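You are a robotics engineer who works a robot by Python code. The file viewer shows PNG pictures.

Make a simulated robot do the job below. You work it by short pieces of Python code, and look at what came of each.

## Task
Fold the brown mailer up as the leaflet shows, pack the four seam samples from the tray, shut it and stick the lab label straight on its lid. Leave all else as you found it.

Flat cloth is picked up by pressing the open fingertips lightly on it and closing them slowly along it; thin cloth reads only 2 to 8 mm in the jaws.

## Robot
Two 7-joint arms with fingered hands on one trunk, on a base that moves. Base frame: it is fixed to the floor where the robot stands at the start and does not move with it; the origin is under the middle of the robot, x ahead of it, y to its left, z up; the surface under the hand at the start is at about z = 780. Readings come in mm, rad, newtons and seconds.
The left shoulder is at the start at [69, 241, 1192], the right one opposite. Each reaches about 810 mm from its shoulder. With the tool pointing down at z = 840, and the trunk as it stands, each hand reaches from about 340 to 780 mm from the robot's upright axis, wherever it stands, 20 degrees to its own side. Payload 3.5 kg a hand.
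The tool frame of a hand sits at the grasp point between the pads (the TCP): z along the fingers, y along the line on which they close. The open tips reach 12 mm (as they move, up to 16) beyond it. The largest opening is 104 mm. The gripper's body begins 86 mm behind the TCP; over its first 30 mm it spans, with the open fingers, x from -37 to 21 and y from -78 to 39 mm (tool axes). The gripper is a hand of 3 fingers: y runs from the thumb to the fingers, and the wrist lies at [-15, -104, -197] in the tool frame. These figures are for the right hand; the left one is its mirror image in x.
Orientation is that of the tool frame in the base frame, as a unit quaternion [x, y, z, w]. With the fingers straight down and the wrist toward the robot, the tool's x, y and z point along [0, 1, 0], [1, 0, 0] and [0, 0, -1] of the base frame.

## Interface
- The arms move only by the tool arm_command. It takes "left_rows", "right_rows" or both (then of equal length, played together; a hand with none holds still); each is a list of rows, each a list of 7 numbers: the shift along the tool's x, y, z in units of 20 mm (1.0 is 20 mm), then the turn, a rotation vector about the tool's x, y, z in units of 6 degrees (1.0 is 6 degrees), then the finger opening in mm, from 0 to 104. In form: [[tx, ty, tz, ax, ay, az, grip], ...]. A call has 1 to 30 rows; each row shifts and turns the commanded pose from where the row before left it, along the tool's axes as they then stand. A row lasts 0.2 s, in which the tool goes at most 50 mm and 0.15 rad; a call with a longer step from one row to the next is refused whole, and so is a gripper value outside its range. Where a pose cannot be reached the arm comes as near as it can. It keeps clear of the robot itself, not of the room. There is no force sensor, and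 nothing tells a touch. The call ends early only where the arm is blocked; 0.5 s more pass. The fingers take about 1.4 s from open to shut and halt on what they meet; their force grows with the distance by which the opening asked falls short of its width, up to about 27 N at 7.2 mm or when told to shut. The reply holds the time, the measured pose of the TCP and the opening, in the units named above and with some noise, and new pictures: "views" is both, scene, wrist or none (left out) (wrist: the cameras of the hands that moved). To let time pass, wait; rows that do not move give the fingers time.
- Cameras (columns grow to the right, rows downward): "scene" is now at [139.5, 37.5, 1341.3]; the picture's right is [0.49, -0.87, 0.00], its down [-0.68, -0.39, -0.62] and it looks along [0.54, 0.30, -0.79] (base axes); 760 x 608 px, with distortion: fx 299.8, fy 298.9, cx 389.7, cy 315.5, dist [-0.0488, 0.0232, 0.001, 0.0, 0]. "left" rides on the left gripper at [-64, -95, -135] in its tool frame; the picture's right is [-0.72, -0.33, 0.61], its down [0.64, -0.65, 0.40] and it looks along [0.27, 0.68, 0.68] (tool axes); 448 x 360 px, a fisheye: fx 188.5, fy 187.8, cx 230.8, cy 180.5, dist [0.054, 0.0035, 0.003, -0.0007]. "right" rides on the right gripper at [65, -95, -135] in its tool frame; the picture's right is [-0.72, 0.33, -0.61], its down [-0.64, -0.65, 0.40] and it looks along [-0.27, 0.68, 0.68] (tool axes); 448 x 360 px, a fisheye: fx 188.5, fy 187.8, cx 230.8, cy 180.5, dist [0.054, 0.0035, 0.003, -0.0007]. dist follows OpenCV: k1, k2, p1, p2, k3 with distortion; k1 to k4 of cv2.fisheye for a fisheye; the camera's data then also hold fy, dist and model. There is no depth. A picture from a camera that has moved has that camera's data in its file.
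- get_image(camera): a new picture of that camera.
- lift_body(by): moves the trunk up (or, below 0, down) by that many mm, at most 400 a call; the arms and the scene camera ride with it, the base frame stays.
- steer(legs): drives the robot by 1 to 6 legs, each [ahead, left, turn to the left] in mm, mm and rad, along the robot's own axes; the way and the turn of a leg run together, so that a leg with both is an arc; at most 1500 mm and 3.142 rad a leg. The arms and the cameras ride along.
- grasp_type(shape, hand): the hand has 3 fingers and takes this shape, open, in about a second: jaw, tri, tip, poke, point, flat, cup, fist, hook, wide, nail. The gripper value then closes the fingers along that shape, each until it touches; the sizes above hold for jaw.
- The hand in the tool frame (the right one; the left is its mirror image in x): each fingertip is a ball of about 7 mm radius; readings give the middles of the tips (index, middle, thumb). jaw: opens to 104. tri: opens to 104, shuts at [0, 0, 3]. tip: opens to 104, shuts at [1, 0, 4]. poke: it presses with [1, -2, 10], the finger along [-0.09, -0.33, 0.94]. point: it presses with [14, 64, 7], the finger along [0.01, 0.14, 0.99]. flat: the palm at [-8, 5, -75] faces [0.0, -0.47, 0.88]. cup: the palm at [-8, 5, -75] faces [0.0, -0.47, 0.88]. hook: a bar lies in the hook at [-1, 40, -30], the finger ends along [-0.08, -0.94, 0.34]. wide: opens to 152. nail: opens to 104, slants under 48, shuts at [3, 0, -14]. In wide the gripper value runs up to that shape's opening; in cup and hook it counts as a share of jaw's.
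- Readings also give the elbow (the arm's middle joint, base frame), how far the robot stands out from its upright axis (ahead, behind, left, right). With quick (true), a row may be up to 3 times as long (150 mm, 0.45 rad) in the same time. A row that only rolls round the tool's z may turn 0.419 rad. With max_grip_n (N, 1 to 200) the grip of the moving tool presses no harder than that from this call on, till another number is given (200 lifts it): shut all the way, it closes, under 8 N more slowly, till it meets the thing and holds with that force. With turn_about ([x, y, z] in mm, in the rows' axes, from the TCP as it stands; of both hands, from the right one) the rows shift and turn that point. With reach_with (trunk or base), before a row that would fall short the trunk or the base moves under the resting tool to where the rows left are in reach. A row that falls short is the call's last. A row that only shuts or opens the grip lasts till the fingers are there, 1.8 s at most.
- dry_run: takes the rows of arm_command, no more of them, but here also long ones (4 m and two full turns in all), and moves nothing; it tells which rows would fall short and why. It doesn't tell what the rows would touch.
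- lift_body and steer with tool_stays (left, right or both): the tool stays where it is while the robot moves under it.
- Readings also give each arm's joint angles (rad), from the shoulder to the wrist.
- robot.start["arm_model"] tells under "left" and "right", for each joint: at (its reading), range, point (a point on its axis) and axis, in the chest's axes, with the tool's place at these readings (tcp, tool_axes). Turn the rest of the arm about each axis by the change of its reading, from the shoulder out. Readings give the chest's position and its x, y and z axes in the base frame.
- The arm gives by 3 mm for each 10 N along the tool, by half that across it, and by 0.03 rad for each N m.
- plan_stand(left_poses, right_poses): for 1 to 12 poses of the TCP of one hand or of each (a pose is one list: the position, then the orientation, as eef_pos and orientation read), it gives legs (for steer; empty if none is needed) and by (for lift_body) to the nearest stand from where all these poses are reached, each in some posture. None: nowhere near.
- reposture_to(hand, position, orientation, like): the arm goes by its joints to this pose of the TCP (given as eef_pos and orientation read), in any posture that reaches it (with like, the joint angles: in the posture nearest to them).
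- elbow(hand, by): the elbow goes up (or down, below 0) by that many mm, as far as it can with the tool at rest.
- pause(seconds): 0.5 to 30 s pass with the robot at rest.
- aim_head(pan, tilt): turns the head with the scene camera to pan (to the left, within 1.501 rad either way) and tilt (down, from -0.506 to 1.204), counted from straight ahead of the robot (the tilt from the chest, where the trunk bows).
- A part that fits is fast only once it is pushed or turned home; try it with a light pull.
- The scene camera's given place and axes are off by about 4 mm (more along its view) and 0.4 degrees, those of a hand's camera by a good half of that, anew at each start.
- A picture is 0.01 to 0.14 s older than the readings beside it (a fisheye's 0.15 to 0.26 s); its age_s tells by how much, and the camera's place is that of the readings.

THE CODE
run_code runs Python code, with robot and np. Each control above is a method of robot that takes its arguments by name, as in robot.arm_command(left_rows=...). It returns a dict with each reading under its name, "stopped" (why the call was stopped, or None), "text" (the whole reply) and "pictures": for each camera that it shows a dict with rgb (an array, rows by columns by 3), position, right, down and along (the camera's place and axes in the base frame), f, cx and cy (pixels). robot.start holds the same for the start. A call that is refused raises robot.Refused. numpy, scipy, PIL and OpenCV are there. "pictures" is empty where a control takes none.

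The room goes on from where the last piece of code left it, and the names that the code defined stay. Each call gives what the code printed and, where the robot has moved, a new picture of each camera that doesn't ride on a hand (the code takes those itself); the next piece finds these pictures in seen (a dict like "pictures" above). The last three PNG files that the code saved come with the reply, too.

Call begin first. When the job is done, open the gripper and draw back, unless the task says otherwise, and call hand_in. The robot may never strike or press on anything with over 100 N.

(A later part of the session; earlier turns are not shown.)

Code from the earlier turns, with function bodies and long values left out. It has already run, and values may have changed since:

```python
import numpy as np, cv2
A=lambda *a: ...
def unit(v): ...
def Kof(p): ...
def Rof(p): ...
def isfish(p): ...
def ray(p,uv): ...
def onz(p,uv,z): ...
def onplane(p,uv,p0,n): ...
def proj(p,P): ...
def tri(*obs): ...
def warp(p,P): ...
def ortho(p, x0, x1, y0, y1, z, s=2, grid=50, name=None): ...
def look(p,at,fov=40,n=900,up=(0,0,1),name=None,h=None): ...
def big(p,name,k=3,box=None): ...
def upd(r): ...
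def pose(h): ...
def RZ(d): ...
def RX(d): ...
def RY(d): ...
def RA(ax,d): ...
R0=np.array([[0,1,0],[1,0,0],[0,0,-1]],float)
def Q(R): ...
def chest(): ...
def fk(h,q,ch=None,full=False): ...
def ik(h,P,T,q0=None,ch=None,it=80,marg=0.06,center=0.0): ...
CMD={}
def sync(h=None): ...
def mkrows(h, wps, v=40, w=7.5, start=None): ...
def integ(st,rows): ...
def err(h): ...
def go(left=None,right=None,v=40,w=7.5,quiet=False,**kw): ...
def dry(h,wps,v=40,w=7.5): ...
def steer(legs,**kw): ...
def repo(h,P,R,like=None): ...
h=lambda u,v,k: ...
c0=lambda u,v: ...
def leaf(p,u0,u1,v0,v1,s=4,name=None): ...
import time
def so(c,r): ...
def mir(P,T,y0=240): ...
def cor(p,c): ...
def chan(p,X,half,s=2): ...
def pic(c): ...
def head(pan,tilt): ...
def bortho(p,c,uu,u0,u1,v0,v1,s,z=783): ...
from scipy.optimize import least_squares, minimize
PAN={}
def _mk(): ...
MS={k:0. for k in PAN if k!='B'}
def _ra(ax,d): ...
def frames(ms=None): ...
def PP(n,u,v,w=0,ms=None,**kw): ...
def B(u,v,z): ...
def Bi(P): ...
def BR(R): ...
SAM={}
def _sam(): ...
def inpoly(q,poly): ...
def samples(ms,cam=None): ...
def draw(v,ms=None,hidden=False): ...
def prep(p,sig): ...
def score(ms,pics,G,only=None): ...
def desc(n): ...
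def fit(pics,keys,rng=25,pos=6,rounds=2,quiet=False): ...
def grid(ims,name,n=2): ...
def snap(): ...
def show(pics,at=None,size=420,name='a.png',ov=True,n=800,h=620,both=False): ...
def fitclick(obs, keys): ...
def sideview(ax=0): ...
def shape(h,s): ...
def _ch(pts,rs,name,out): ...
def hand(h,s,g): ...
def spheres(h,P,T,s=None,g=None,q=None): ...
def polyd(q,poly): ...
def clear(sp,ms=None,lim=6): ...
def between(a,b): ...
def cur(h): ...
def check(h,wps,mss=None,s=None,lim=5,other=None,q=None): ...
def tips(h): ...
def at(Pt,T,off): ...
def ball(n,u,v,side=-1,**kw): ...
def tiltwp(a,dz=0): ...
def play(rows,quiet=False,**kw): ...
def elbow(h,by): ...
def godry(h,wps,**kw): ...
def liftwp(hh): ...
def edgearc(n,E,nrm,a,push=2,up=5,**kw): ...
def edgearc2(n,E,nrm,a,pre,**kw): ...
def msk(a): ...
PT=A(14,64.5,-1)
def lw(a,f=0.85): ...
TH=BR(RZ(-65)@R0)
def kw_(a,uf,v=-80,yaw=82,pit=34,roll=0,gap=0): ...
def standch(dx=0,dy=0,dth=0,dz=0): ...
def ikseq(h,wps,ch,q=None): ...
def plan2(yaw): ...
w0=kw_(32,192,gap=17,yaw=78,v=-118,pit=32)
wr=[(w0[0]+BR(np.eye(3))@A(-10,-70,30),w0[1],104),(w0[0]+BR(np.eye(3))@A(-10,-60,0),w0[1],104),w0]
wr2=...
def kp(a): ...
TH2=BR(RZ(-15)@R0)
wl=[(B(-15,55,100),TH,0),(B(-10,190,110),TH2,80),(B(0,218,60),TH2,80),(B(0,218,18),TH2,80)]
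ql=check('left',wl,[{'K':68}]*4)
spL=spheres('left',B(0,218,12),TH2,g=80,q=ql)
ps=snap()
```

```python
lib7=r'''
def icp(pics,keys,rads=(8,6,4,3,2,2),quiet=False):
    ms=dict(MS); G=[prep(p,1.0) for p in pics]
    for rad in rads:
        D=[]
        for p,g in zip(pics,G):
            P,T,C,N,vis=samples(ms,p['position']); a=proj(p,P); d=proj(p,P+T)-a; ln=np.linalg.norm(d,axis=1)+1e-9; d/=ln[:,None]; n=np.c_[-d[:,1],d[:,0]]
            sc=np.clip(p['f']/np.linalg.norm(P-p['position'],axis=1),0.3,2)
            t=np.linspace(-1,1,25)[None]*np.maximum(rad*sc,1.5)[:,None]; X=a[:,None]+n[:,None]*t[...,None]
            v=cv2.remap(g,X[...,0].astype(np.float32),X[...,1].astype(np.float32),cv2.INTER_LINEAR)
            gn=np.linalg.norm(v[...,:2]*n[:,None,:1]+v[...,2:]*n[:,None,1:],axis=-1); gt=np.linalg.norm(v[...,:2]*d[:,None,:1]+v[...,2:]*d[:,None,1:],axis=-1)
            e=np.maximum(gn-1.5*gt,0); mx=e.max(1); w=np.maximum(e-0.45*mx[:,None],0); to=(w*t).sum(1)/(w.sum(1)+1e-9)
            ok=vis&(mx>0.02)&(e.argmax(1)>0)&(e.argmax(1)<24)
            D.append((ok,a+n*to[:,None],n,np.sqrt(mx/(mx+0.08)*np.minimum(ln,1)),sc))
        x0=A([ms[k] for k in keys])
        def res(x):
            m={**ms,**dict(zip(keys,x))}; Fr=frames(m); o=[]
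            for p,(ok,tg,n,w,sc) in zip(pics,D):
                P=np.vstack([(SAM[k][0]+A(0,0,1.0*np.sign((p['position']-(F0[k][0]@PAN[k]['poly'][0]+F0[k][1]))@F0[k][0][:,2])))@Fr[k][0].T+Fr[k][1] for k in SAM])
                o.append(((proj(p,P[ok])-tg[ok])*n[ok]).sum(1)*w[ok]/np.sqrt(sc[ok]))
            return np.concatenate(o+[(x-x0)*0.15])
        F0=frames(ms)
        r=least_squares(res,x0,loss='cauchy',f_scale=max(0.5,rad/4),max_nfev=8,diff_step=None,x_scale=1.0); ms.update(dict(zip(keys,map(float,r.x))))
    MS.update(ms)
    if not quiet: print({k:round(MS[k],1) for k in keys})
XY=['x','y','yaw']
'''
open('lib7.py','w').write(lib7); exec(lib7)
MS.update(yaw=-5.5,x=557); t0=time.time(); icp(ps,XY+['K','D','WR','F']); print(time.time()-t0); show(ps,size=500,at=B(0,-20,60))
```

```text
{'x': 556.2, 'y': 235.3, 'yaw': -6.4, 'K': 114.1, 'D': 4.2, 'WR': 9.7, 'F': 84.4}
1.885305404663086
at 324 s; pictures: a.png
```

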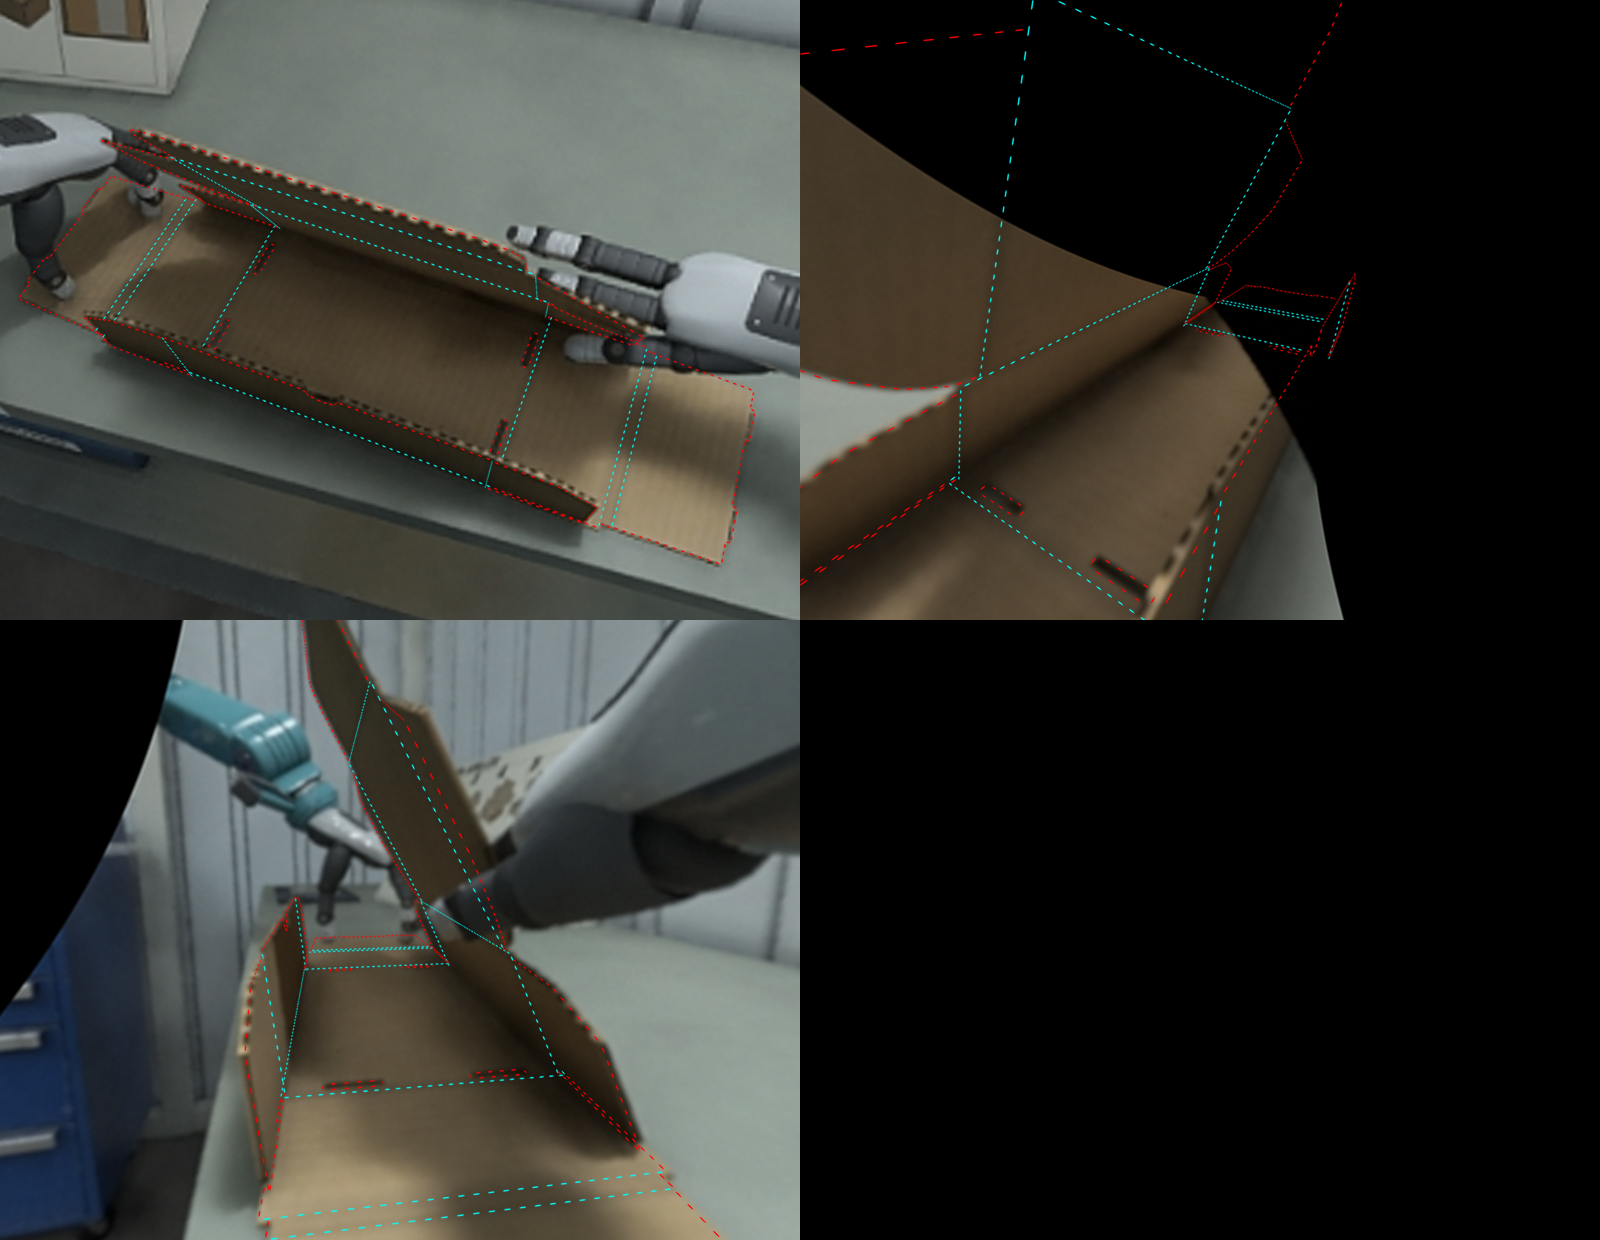

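```python
print(Bi(tips('right'))[0], Bi(PP('D',160,-86,-11.8)), Bi(PP('D',160,-86,-11.8,D=0)))
go(left=(CMD['left'][0]+A(0,0,-2),None))
MS['D']=4
godry('right',[kp(a)+(2,) for a in (118,122,126,130,134)])
ps=snap(); MS.update(K=132); icp(ps,XY+['K','D','WR','F']); show(ps,size=500,at=B(0,-20,60))
```

```text
[ 33.58 -85.42  88.77] [ 37.71 -86.    91.36] [ 39.74 -86.    91.39]
left [  0.48 210.87  13.6 ] err [ 2.61 -3.25  5.6 ] [-0.02 -0.16 -0.16] g 77.8
right [  28.73 -171.26   37.2 ] err [-0.36 -0.03 -0.03] [ 0.43  0.09 -0.2 ] g 0.0
{'x': 551.2, 'y': 235.7, 'yaw': -7.4, 'K': 125.4, 'D': 13.9, 'WR': 18.8, 'F': 84.3}
at 328 s; pictures: scene, a.png
```

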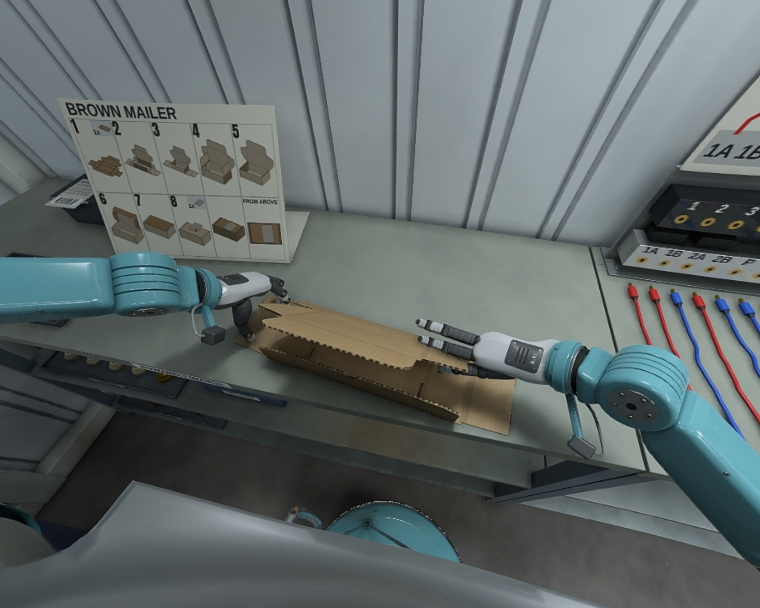

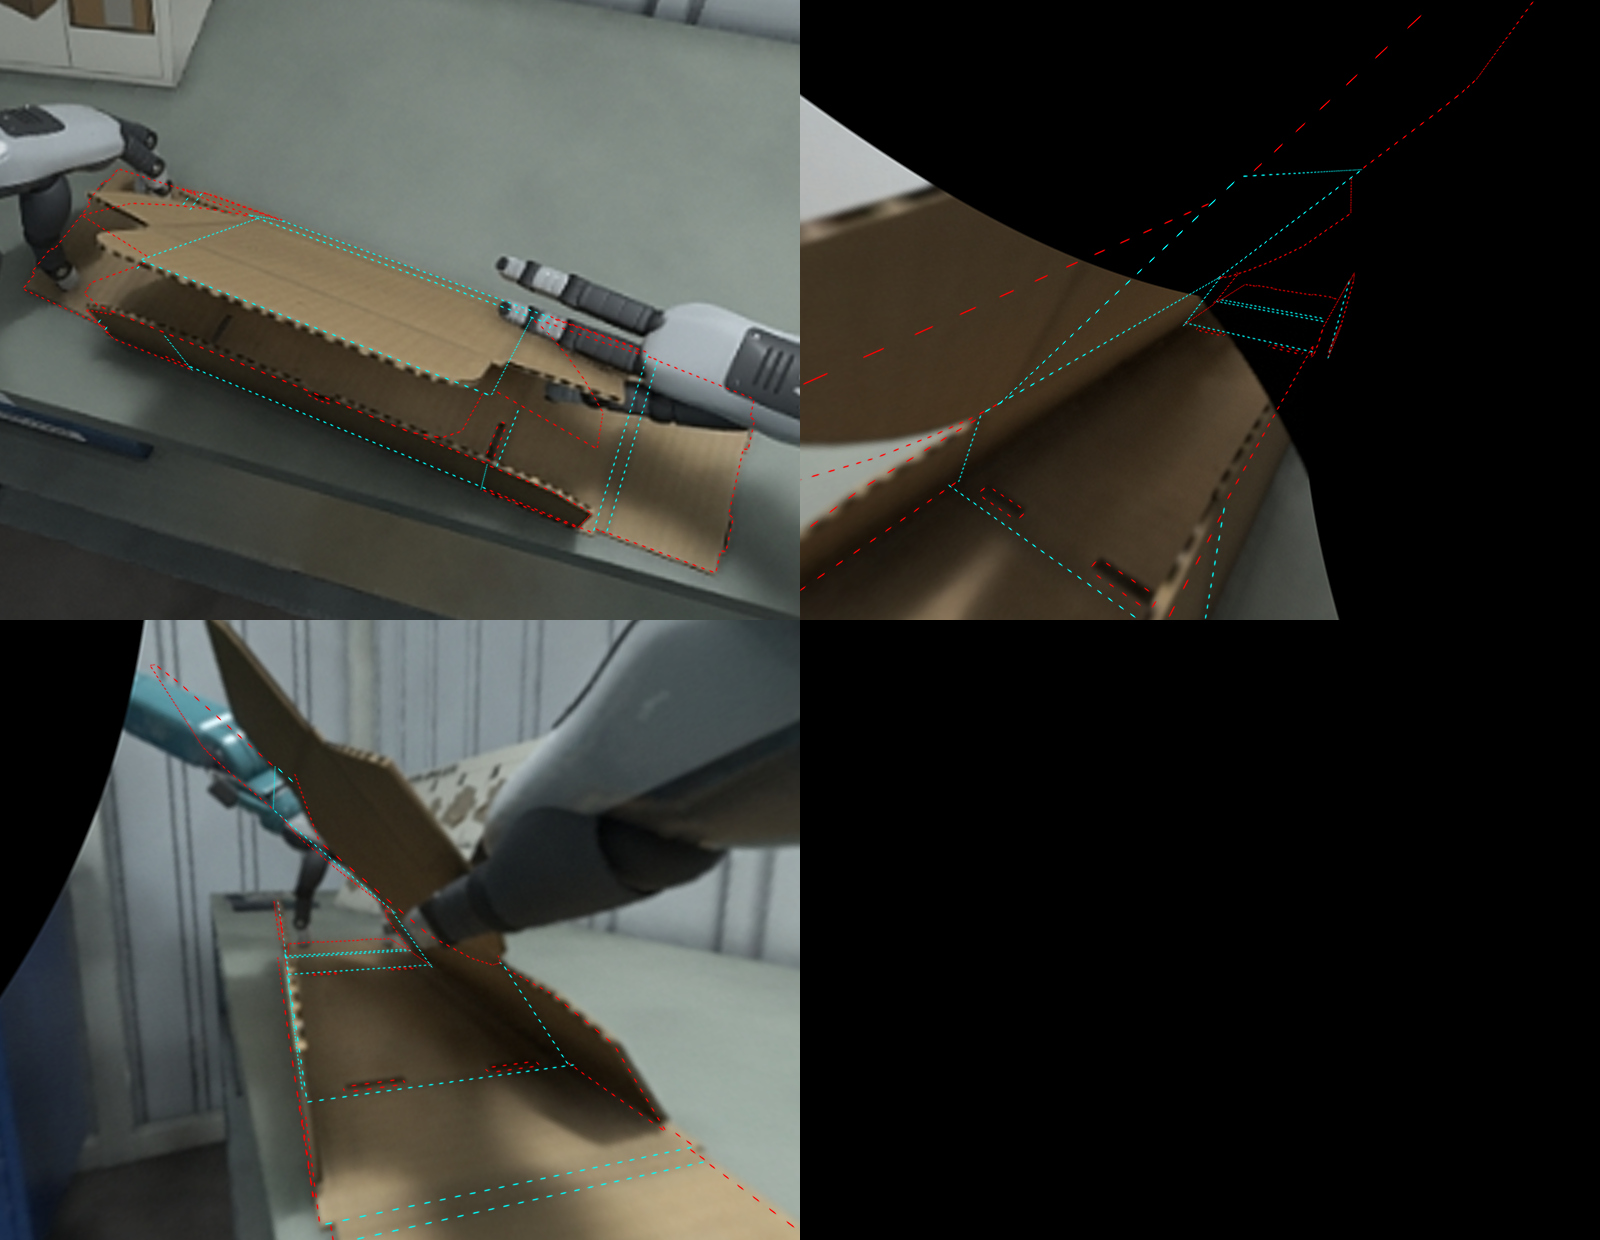

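```python
MS.update(D=4,WR=8); icp(ps,XY+['K','D','WR'],rads=(4,3,2,2))
godry('right',[kp(a)+(2,) for a in (131,135,139,142)])
ps=snap(); MS.update(K=136); fit(ps,['K'],rng=8); icp(ps,XY+['K','D','WR'],rads=(4,3,2,2)); show(ps,size=500,at=B(0,-20,60))
```

```text
{'x': 551.2, 'y': 235.6, 'yaw': -7.4, 'K': 126.2, 'D': 3.6, 'WR': 3.7}
right [  19.58 -171.63   32.5 ] err [-0.16 -0.27  3.5 ] [ 0.46  0.06 -0.37] g 0.0
{'K': 135.4}
{'x': 549.9, 'y': 235.3, 'yaw': -7.9, 'K': 134.7, 'D': 4.2, 'WR': -2.1}
at 330 s; pictures: scene, a.png
```

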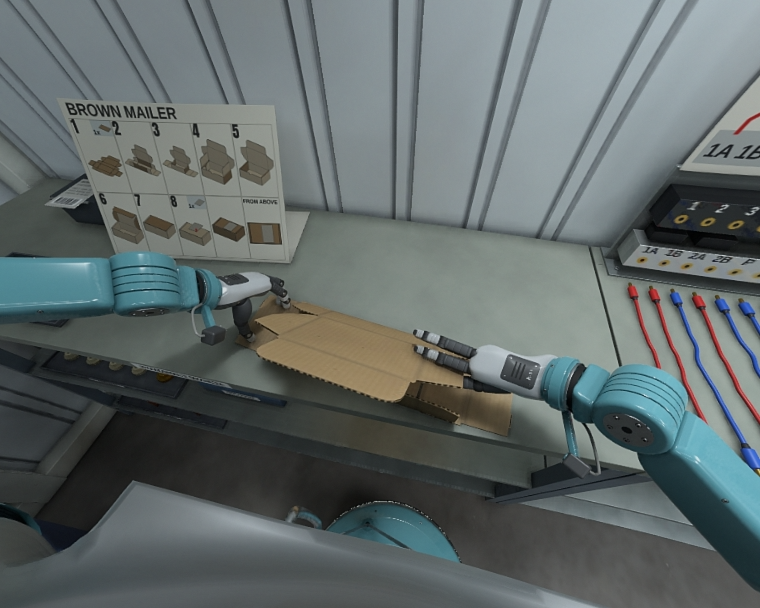

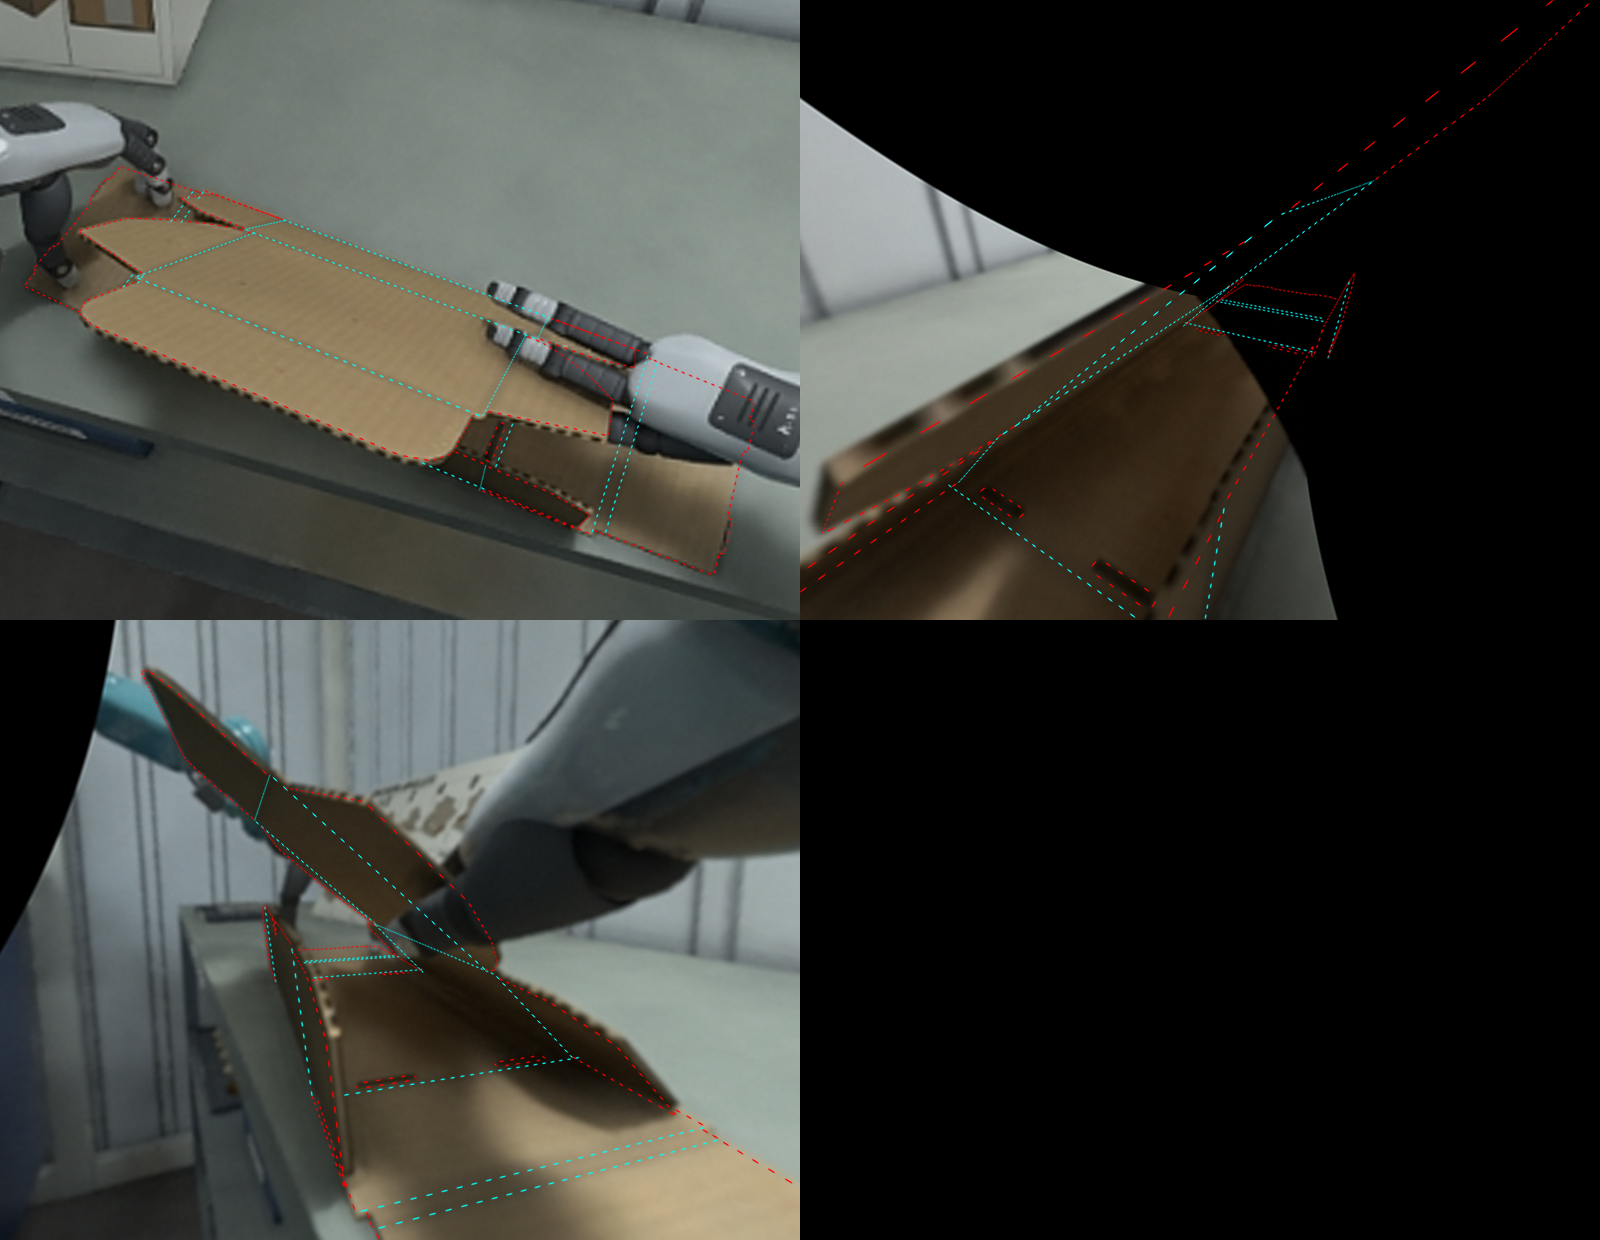

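```python
MS['D']=1
godry('right',[kp(a)+(1,) for a in range(134,83,-6)])
P,T=CMD['right']; go(right=[(P+BR(np.eye(3))@A(0,-50,0),T),(P+BR(np.eye(3))@A(-10,-110,10),T)])
ps=snap(); MS.update(K=88); fit(ps,['K'],rng=12); icp(ps,XY+['K','D','WR','F','T'],rads=(4,3,2,2)); show(ps,size=500,at=B(0,-20,80))
```

```text
right [  85.33 -161.79   40.4 ] err [0.46 0.98 1.11] [ 0.26 -0.05  0.08] g 0.0
right [  73.75 -272.92   52.  ] err [-1.26  0.07  2.71] [ 0.26 -0.05  0.08] g 0.0
{'K': 90.8}
{'x': 549.7, 'y': 235.3, 'yaw': -7.8, 'K': 89.9, 'D': 2.6, 'WR': 0.8, 'F': 84.8, 'T': -1.8}
at 335 s; pictures: scene, a.png
```

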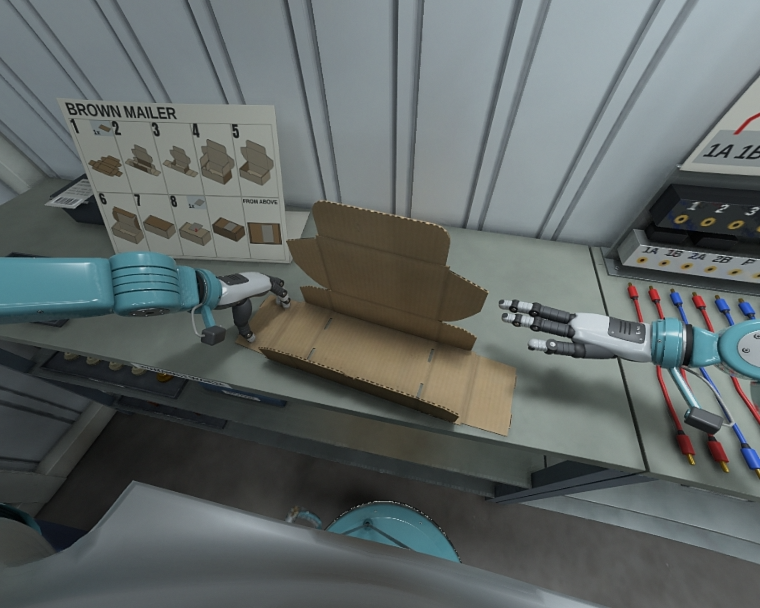

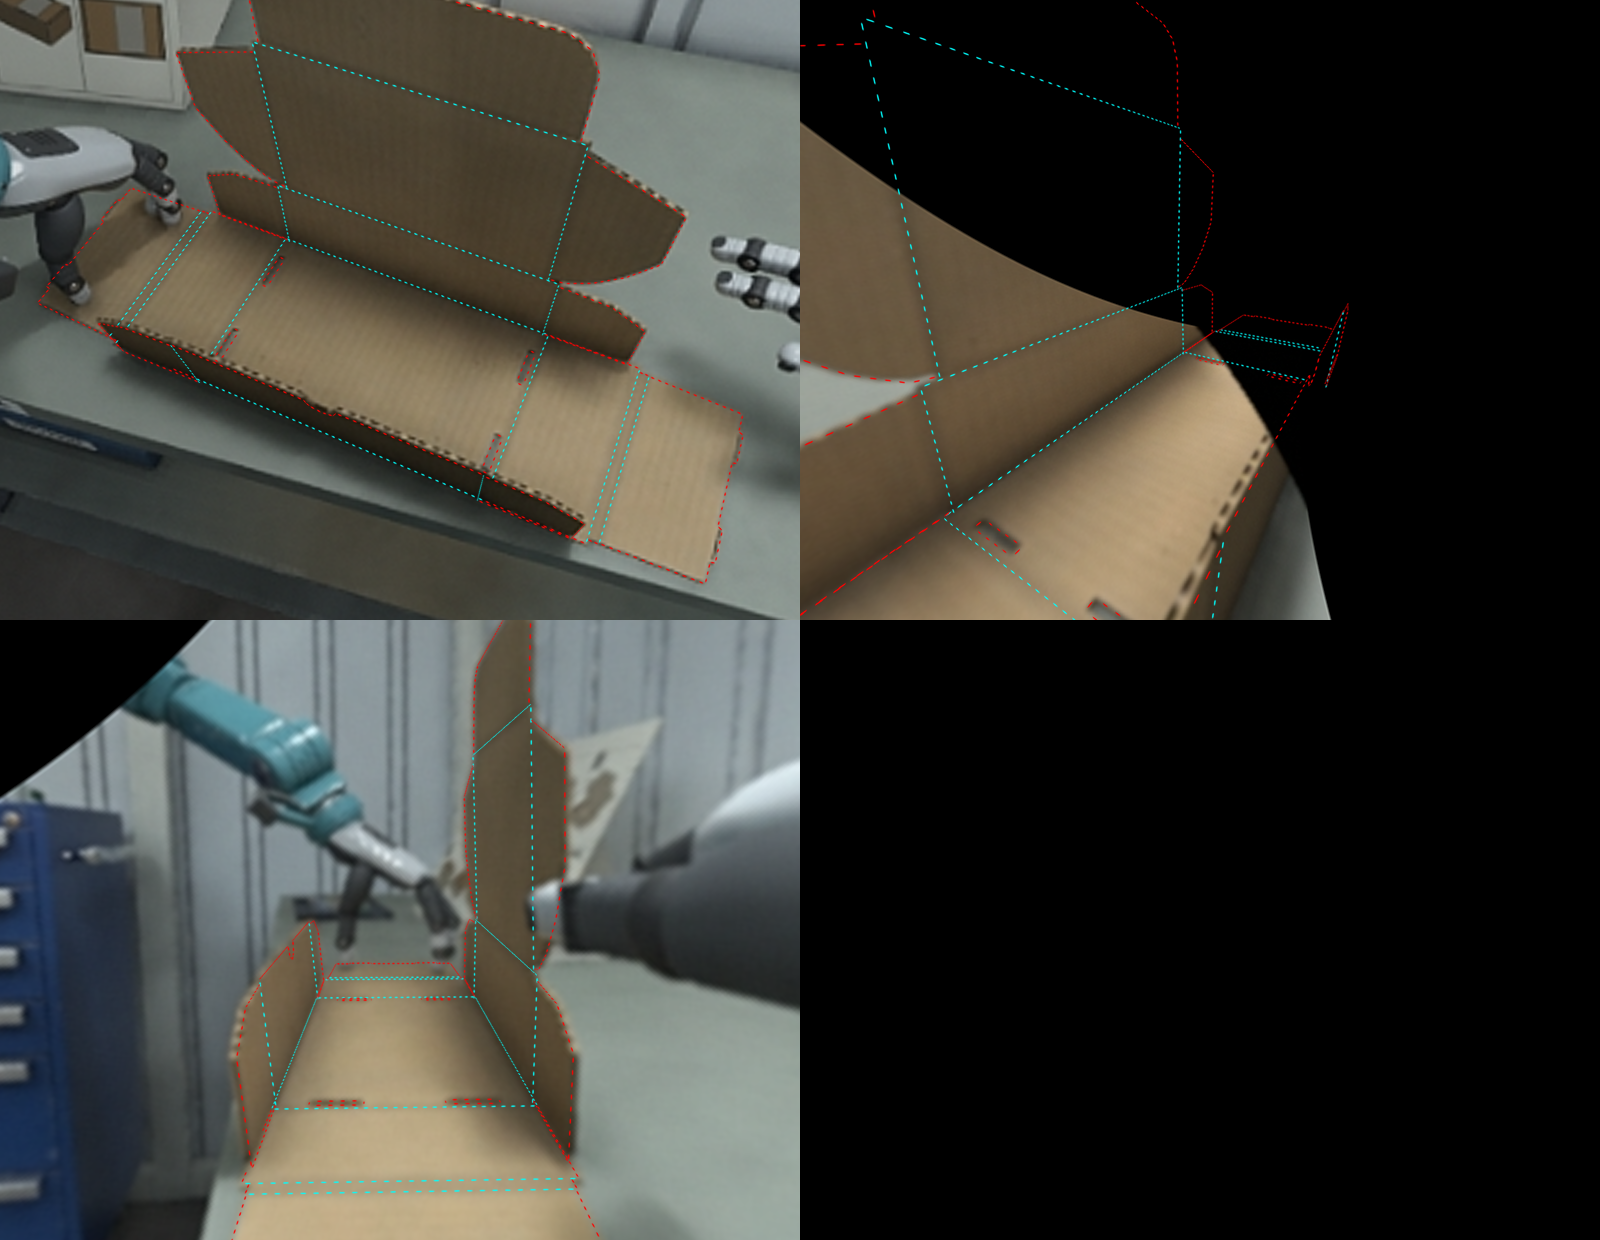

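```python
go(right=(CMD['right'][0]+A(-60,0,50),None))
shape('right','point')
TQ=BR(RZ(60)@R0)
def fw(a,gap=0): return (at(PP('F',-120,-25,-8.8-gap,F=a),TQ,PT),TQ,104)
w0=fw(85,12); wr=[(w0[0]+A(0,-30,70),TQ,104),w0]
AS=(90,105,120,134)
check('right',wr+[fw(a) for a in AS],[{}]*2+[{'F':a} for a in AS],lim=10)
print(dry('right',wr+[fw(a) for a in AS]))
```

```text
right [  14.86 -280.84   99.1 ] err [-0.66  0.37 -0.19] [ 0.03 -0.1  -0.06] g 0.0
right point 0.0 [[13.6, 65.3, -1.0], [-10.2, -6.5, -55.8], [17.9, 34.2, -26.9]]
0 IK!20/6 {} (187.7, 'index', 'cam')
1 IK!3/1 {} (174.4, 'index', 'cam')
2  {'itip-F': -0.2, 'index-F': 0.5} (175.5, 'index', 'cam')
3  {'itip-F': -0.5, 'index-F': 3.1} (177.9, 'index', 'cam')
4  {'itip-F': -0.7, 'index-F': 5.4} (182.2, 'index', 'cam')
5  {'itip-F': -0.9, 'index-F': 7.3} (187.6, 'index', 'cam')
right hand would fall short: row 3, 4, 5, 6 (row 3: joint 4 at its end (1 is at the shoulder); short by 34.0 mm and 0.105 rad; another posture of the arm reaches the last pose; with reach_with the robot looks for a place from which the rows are in reach)
right fingertips at the last pose, as now bent (base frame): [[511.0, 216.0, 827.0], [486.0, 145.0, 882.0], [489.0, 194.0, 853.0]]
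at 337 s; pictures: scene
```

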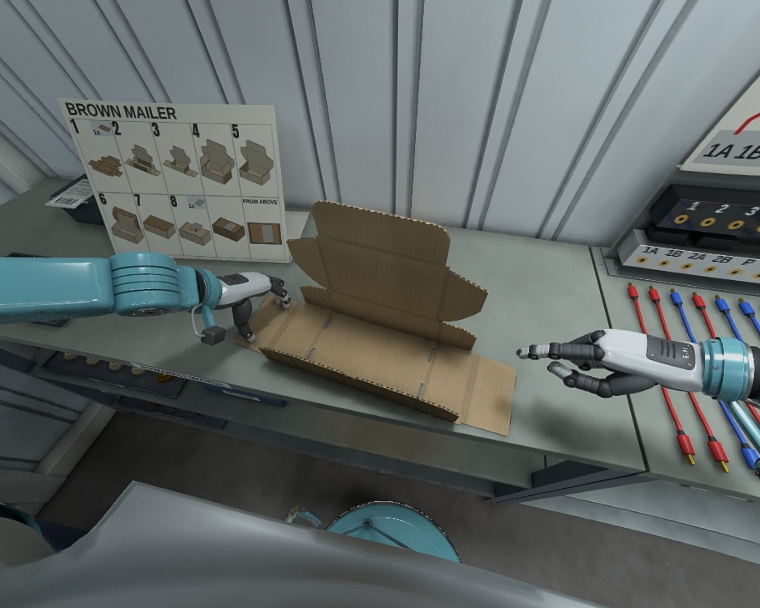

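```python
go(left=[(CMD['left'][0]+A(0,0,15),None),(CMD['left'][0]+A(-10,0,110),None)],right=[(CMD['right'][0]+A(0,-60,20),BR(RZ(70)@R0))])
steer([[-120,0,0]]); steer([[0,90,0]])
upd(robot.lift_body(by=35)); sync(); head(0,0.9)
ps=snap(); icp(ps,XY+['K','D','F'],rads=(4,3,2,2))
TH2=BR(RZ(-5)@R0)
wl=[(B(0,195,100),TH2,80),(B(0,195,18),TH2,80)]
check('left',wl,lim=12)
w0=fw(85,12); wr=[(w0[0]+A(0,-30,70),TQ,104),w0]
check('right',wr+[fw(a) for a in AS],[{}]*2+[{'F':a} for a in AS],lim=10)
print(dry('right',wr+[fw(a) for a in AS]))
```

```text
left [-12.4  212.14 115.5 ] err [-1.19 -0.85 -2.5 ] [ 0.14 -0.18  0.  ] g 80.8
right [  23.98 -339.75  119.6 ] err [0.34 0.77 0.31] [ 0.33  0.39 -0.07] g 0.0
steer None [10.1, 139.0, 0.008]
steer None [11.3, 223.1, 0.003]
{'x': 550.0, 'y': 235.8, 'yaw': -7.8, 'K': 89.1, 'D': 3.7, 'F': 85.1}
0  {} (319.1, 'cam', 'index')
1  {'itip-SL': 6.6, 'ttip-PL': 11.7, 'itip-PL': 4.1, 'ttip-IL': 5.1, 'itip-IL': 4.1, 'mtip-IL': 3.9, 'ttip-table': 8.3, 'itip-table': 7.3, 'mtip-table': 7.1} (309.2, 'cam', 'itip')
0  {} (313.8, 'itip', 'itip')
1  {} (296.2, 'index', 'itip')
2  {'itip-F': -0.3, 'index-F': 0.6} (296.4, 'index', 'itip')
3  {'itip-F': -0.5, 'index-F': 3.1} (297.5, 'index', 'itip')
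4  {'itip-F': -0.7, 'index-F': 5.4} (300.1, 'index', 'itip')
5  {'itip-F': -0.9, 'index-F': 7.3} (303.5, 'index', 'itip')
every row is in reach
right fingertips at the last pose, as now bent (base frame): [[510.0, 215.0, 826.0], [486.0, 145.0, 883.0], [488.0, 192.0, 853.0]]
at 344 s; pictures: scene
```

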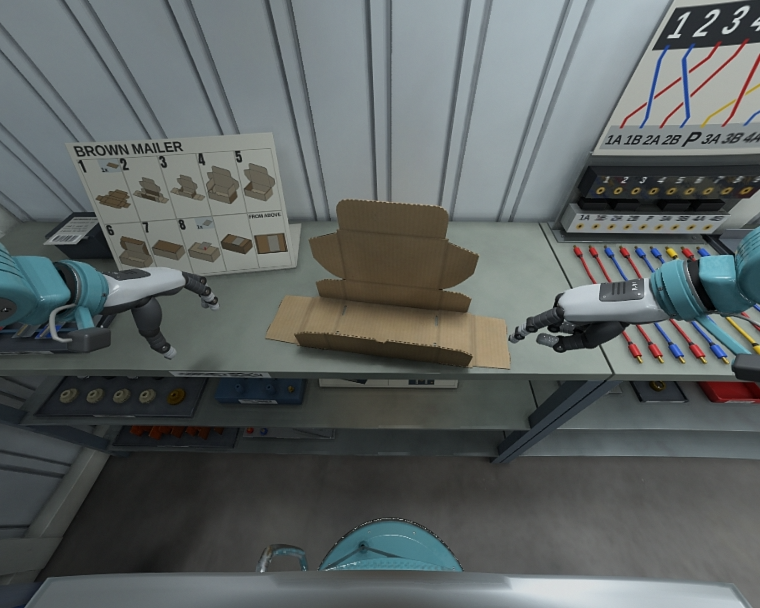

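```python
THL=BR(RY(-8)@RZ(-80)@R0)
wl=[(B(-5,120,130),THL,0),(B(10,45,100),THL,0),(B(22,45,18),THL,0)]
ql=check('left',wl,[{},{},{'F':134}],lim=12)
godry('left',wl[:1]); go(left=(None,None,0)); godry('left',wl[1:]); go(left=(B(22,45,10),THL,0,2))
godry('right',wr); godry('right',[fw(a)+(1,) for a in range(86,135,4)])
ps=snap(); MS['F']=134; icp(ps,XY+['F'],rads=(5,3,2,2)); show(ps,size=420,at=B(-20,0,40))
```

```text
0  {} (291.8, 'index', 'itip')
1  {} (222.0, 'index', 'itip')
2  {'ttip-B': 4.4, 'itip-B': 2.9, 'mtip-B': 6.2, 'ttip-table': 7.6, 'itip-table': 6.1, 'mtip-table': 9.4} (230.9, 'palm', 'itip')
left [ -7.15 121.09 129.3 ] err [-1.98  1.37 -0.7 ] [-0.14  0.1   0.  ] g 0.1
left [ -7.25 121.07 129.  ] err [-2.08  1.37 -1.  ] [-0.14  0.1   0.  ] g 0.1
left [21.   45.62 16.7 ] err [-0.91  0.75 -1.3 ] [-0.02 -0.24  0.02] g 0.1
left [22.42 43.39 14.9 ] err [ 0.19 -1.65  4.9 ] [-0.48 -0.25 -0.02] g 0.1
right [-110.86  -87.69   53.3 ] err [ 1.61 -0.06  1.61] [ 0.11 -0.04 -0.08] g 0.0
right [-56.2  -87.34  46.  ] err [0.51 0.45 1.06] [ 0.22 -0.07  0.39] g 96.0
{'x': 553.8, 'y': 235.4, 'yaw': -6.0, 'F': 133.4}
at 356 s; pictures: scene, a.png
```

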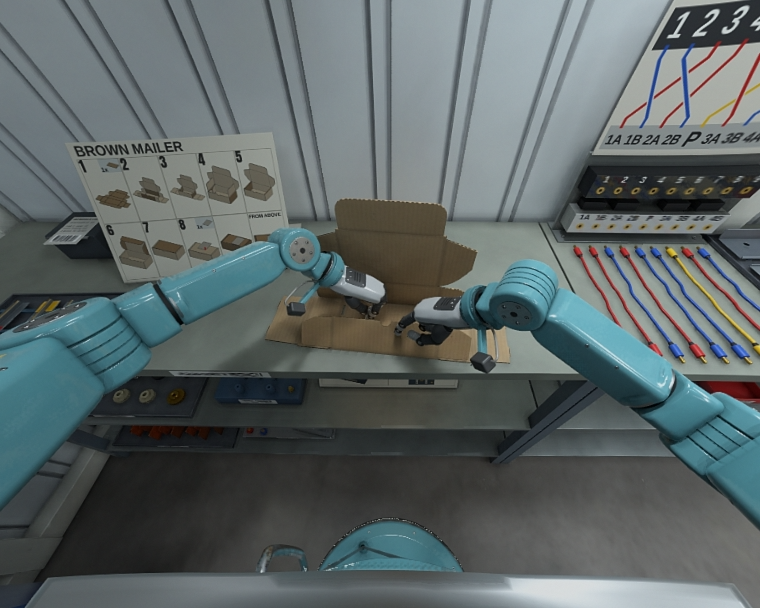

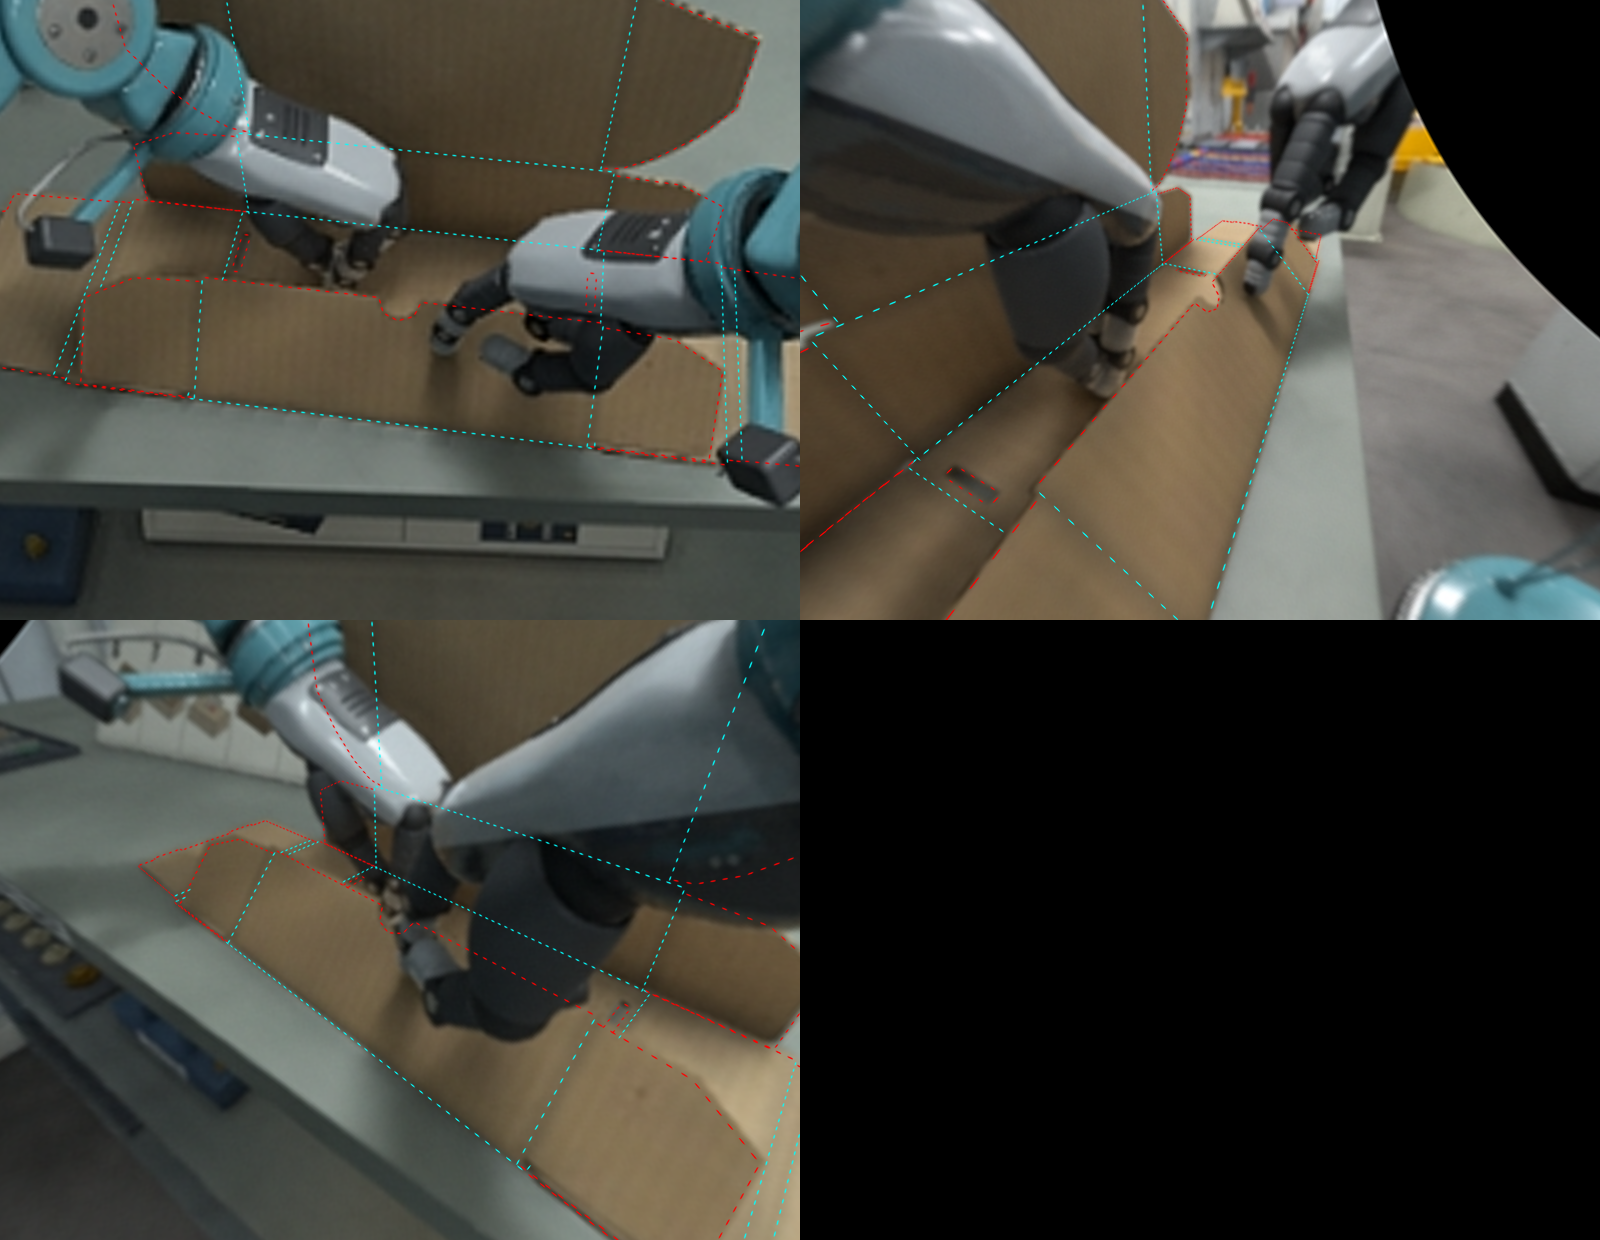

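```python
godry('right',[fw(a)+(1,) for a in range(128,79,-8)]+[(fw(78)[0]+A(-5,-70,0),TQ,104)])
go(left=[(B(20,45,30),THL,0),(B(8,38,35),THL,80),(None,None,80)]); go(left=(None,None,80))
go(left=[(B(8,38,18),THL,80),(B(8,38,10.5),THL,80,2)]); print(Bi(tips('left')))
ps=snap(); MS['F']=88; icp(ps,XY+['F','K','D'],rads=(5,3,2,2))
def earw(h,n,e,yaw,gap=0,r=49,z=36,lean=0):
    s=-1 if h=='right' else 1; su=-1 if n[0]=='F' else 1
    T=BR(RY(lean)@RZ(-s*yaw)@R0)
    return (at(PP(n,su*(67+z),s*(104.5+r),-8.8-gap,**{n:e}),T,PT*A(-s,1,1)),T,104)
ES=(0,30,60,90,110,126)
fy=lambda e:np.interp(e,[0,126],[60,85])
check('right',[earw('right','FR',e,fy(e)) for e in ES],[{'FR':e} for e in ES],lim=10)
ky=lambda e:np.interp(e,[0,40,126],[95,85,55])
check('right',[earw('right','KR',e,ky(e)) for e in ES],[{'KR':e,'FR':83} for e in ES],lim=10)
```

```text
right [-105.98 -156.08   52.  ] err [0.53 1.2  1.29] [-0.    0.   -0.23] g 0.0
left [ 7.54 37.78 32.6 ] err [-0.48 -0.17 -2.4 ] [-0.02 -0.13  0.02] g 77.0
left [ 7.53 37.88 32.5 ] err [-0.48 -0.07 -2.5 ] [-0.02 -0.13  0.02] g 77.8
left [ 8.47 36.57 13.7 ] err [ 0.32 -1.47  3.2 ] [ 0.43 -0.23  0.16] g 78.1
[[  9.82 -10.69  10.18]
 [ 26.97  -8.78  11.74]
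 [  1.34  85.01  10.84]]
{'x': 554.6, 'y': 236.3, 'yaw': -5.9, 'F': 83.0, 'K': 88.9, 'D': 3.8}
0  {'itip-FR': -0.7, 'index-FR': -1.2} (148.9, 'itip', 'index')
1  {'itip-FR': -0.3, 'index-FR': -0.0} (135.5, 'itip', 'index')
2  {'itip-FR': -0.4, 'index-FR': 0.7} (113.5, 'itip', 'middle')
3  {'itip-FR': -0.5, 'index-FR': 1.3} (87.9, 'itip', 'middle')
4  {'itip-FR': -0.5, 'index-FR': 1.5} (72.4, 'itip', 'index')
5  {'itip-FR': -0.4, 'index-FR': 1.6} (61.5, 'itip', 'index')
0  {'itip-KR': -0.3, 'index-KR': -0.3} (129.5, 'itip', 'middle')
1  {'itip-KR': -0.2, 'index-KR': 0.3} (119.8, 'itip', 'middle')
2  {'itip-KR': -0.4, 'index-KR': 0.8} (102.2, 'itip', 'middle')
3  {'itip-KR': -0.5, 'index-KR': 1.2} (78.9, 'itip', 'middle')
4  {'ttip-FR': 3.7, 'itip-KR': -0.5, 'index-KR': 1.3} (61.8, 'itip', 'middle')
5  {'ttip-FR': -0.0, 'thumb-FR': 6.7, 'itip-KR': -0.5, 'index-KR': 1.4} (48.7, 'itip', 'middle')
at 362 s; pictures: scene
```

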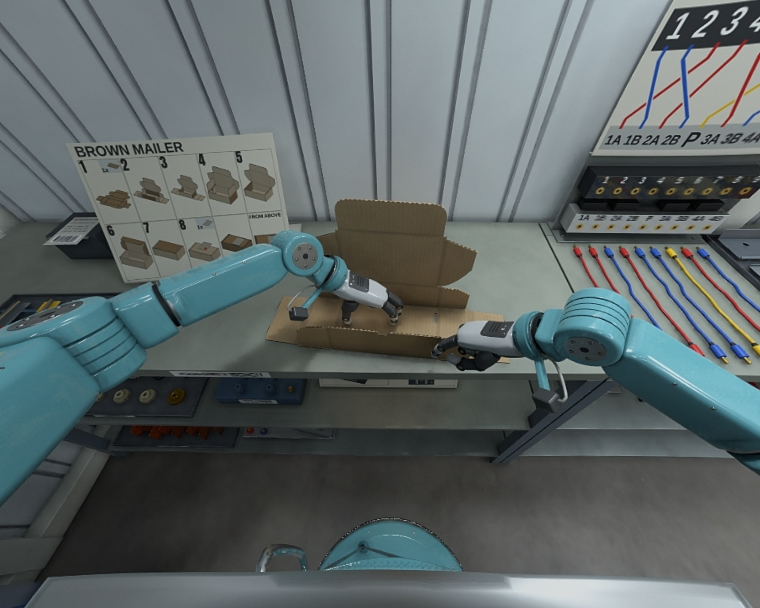

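```python
MS['F']=100; fit(ps,['F'],rng=25); icp(ps,XY+['F'],rads=(3,2,2)); show(ps,size=420,at=B(-20,0,40))
```

```text
{'F': 97.0}
{'x': 554.8, 'y': 236.2, 'yaw': -6.0, 'F': 96.2}
at 362 s; pictures: a.png
```

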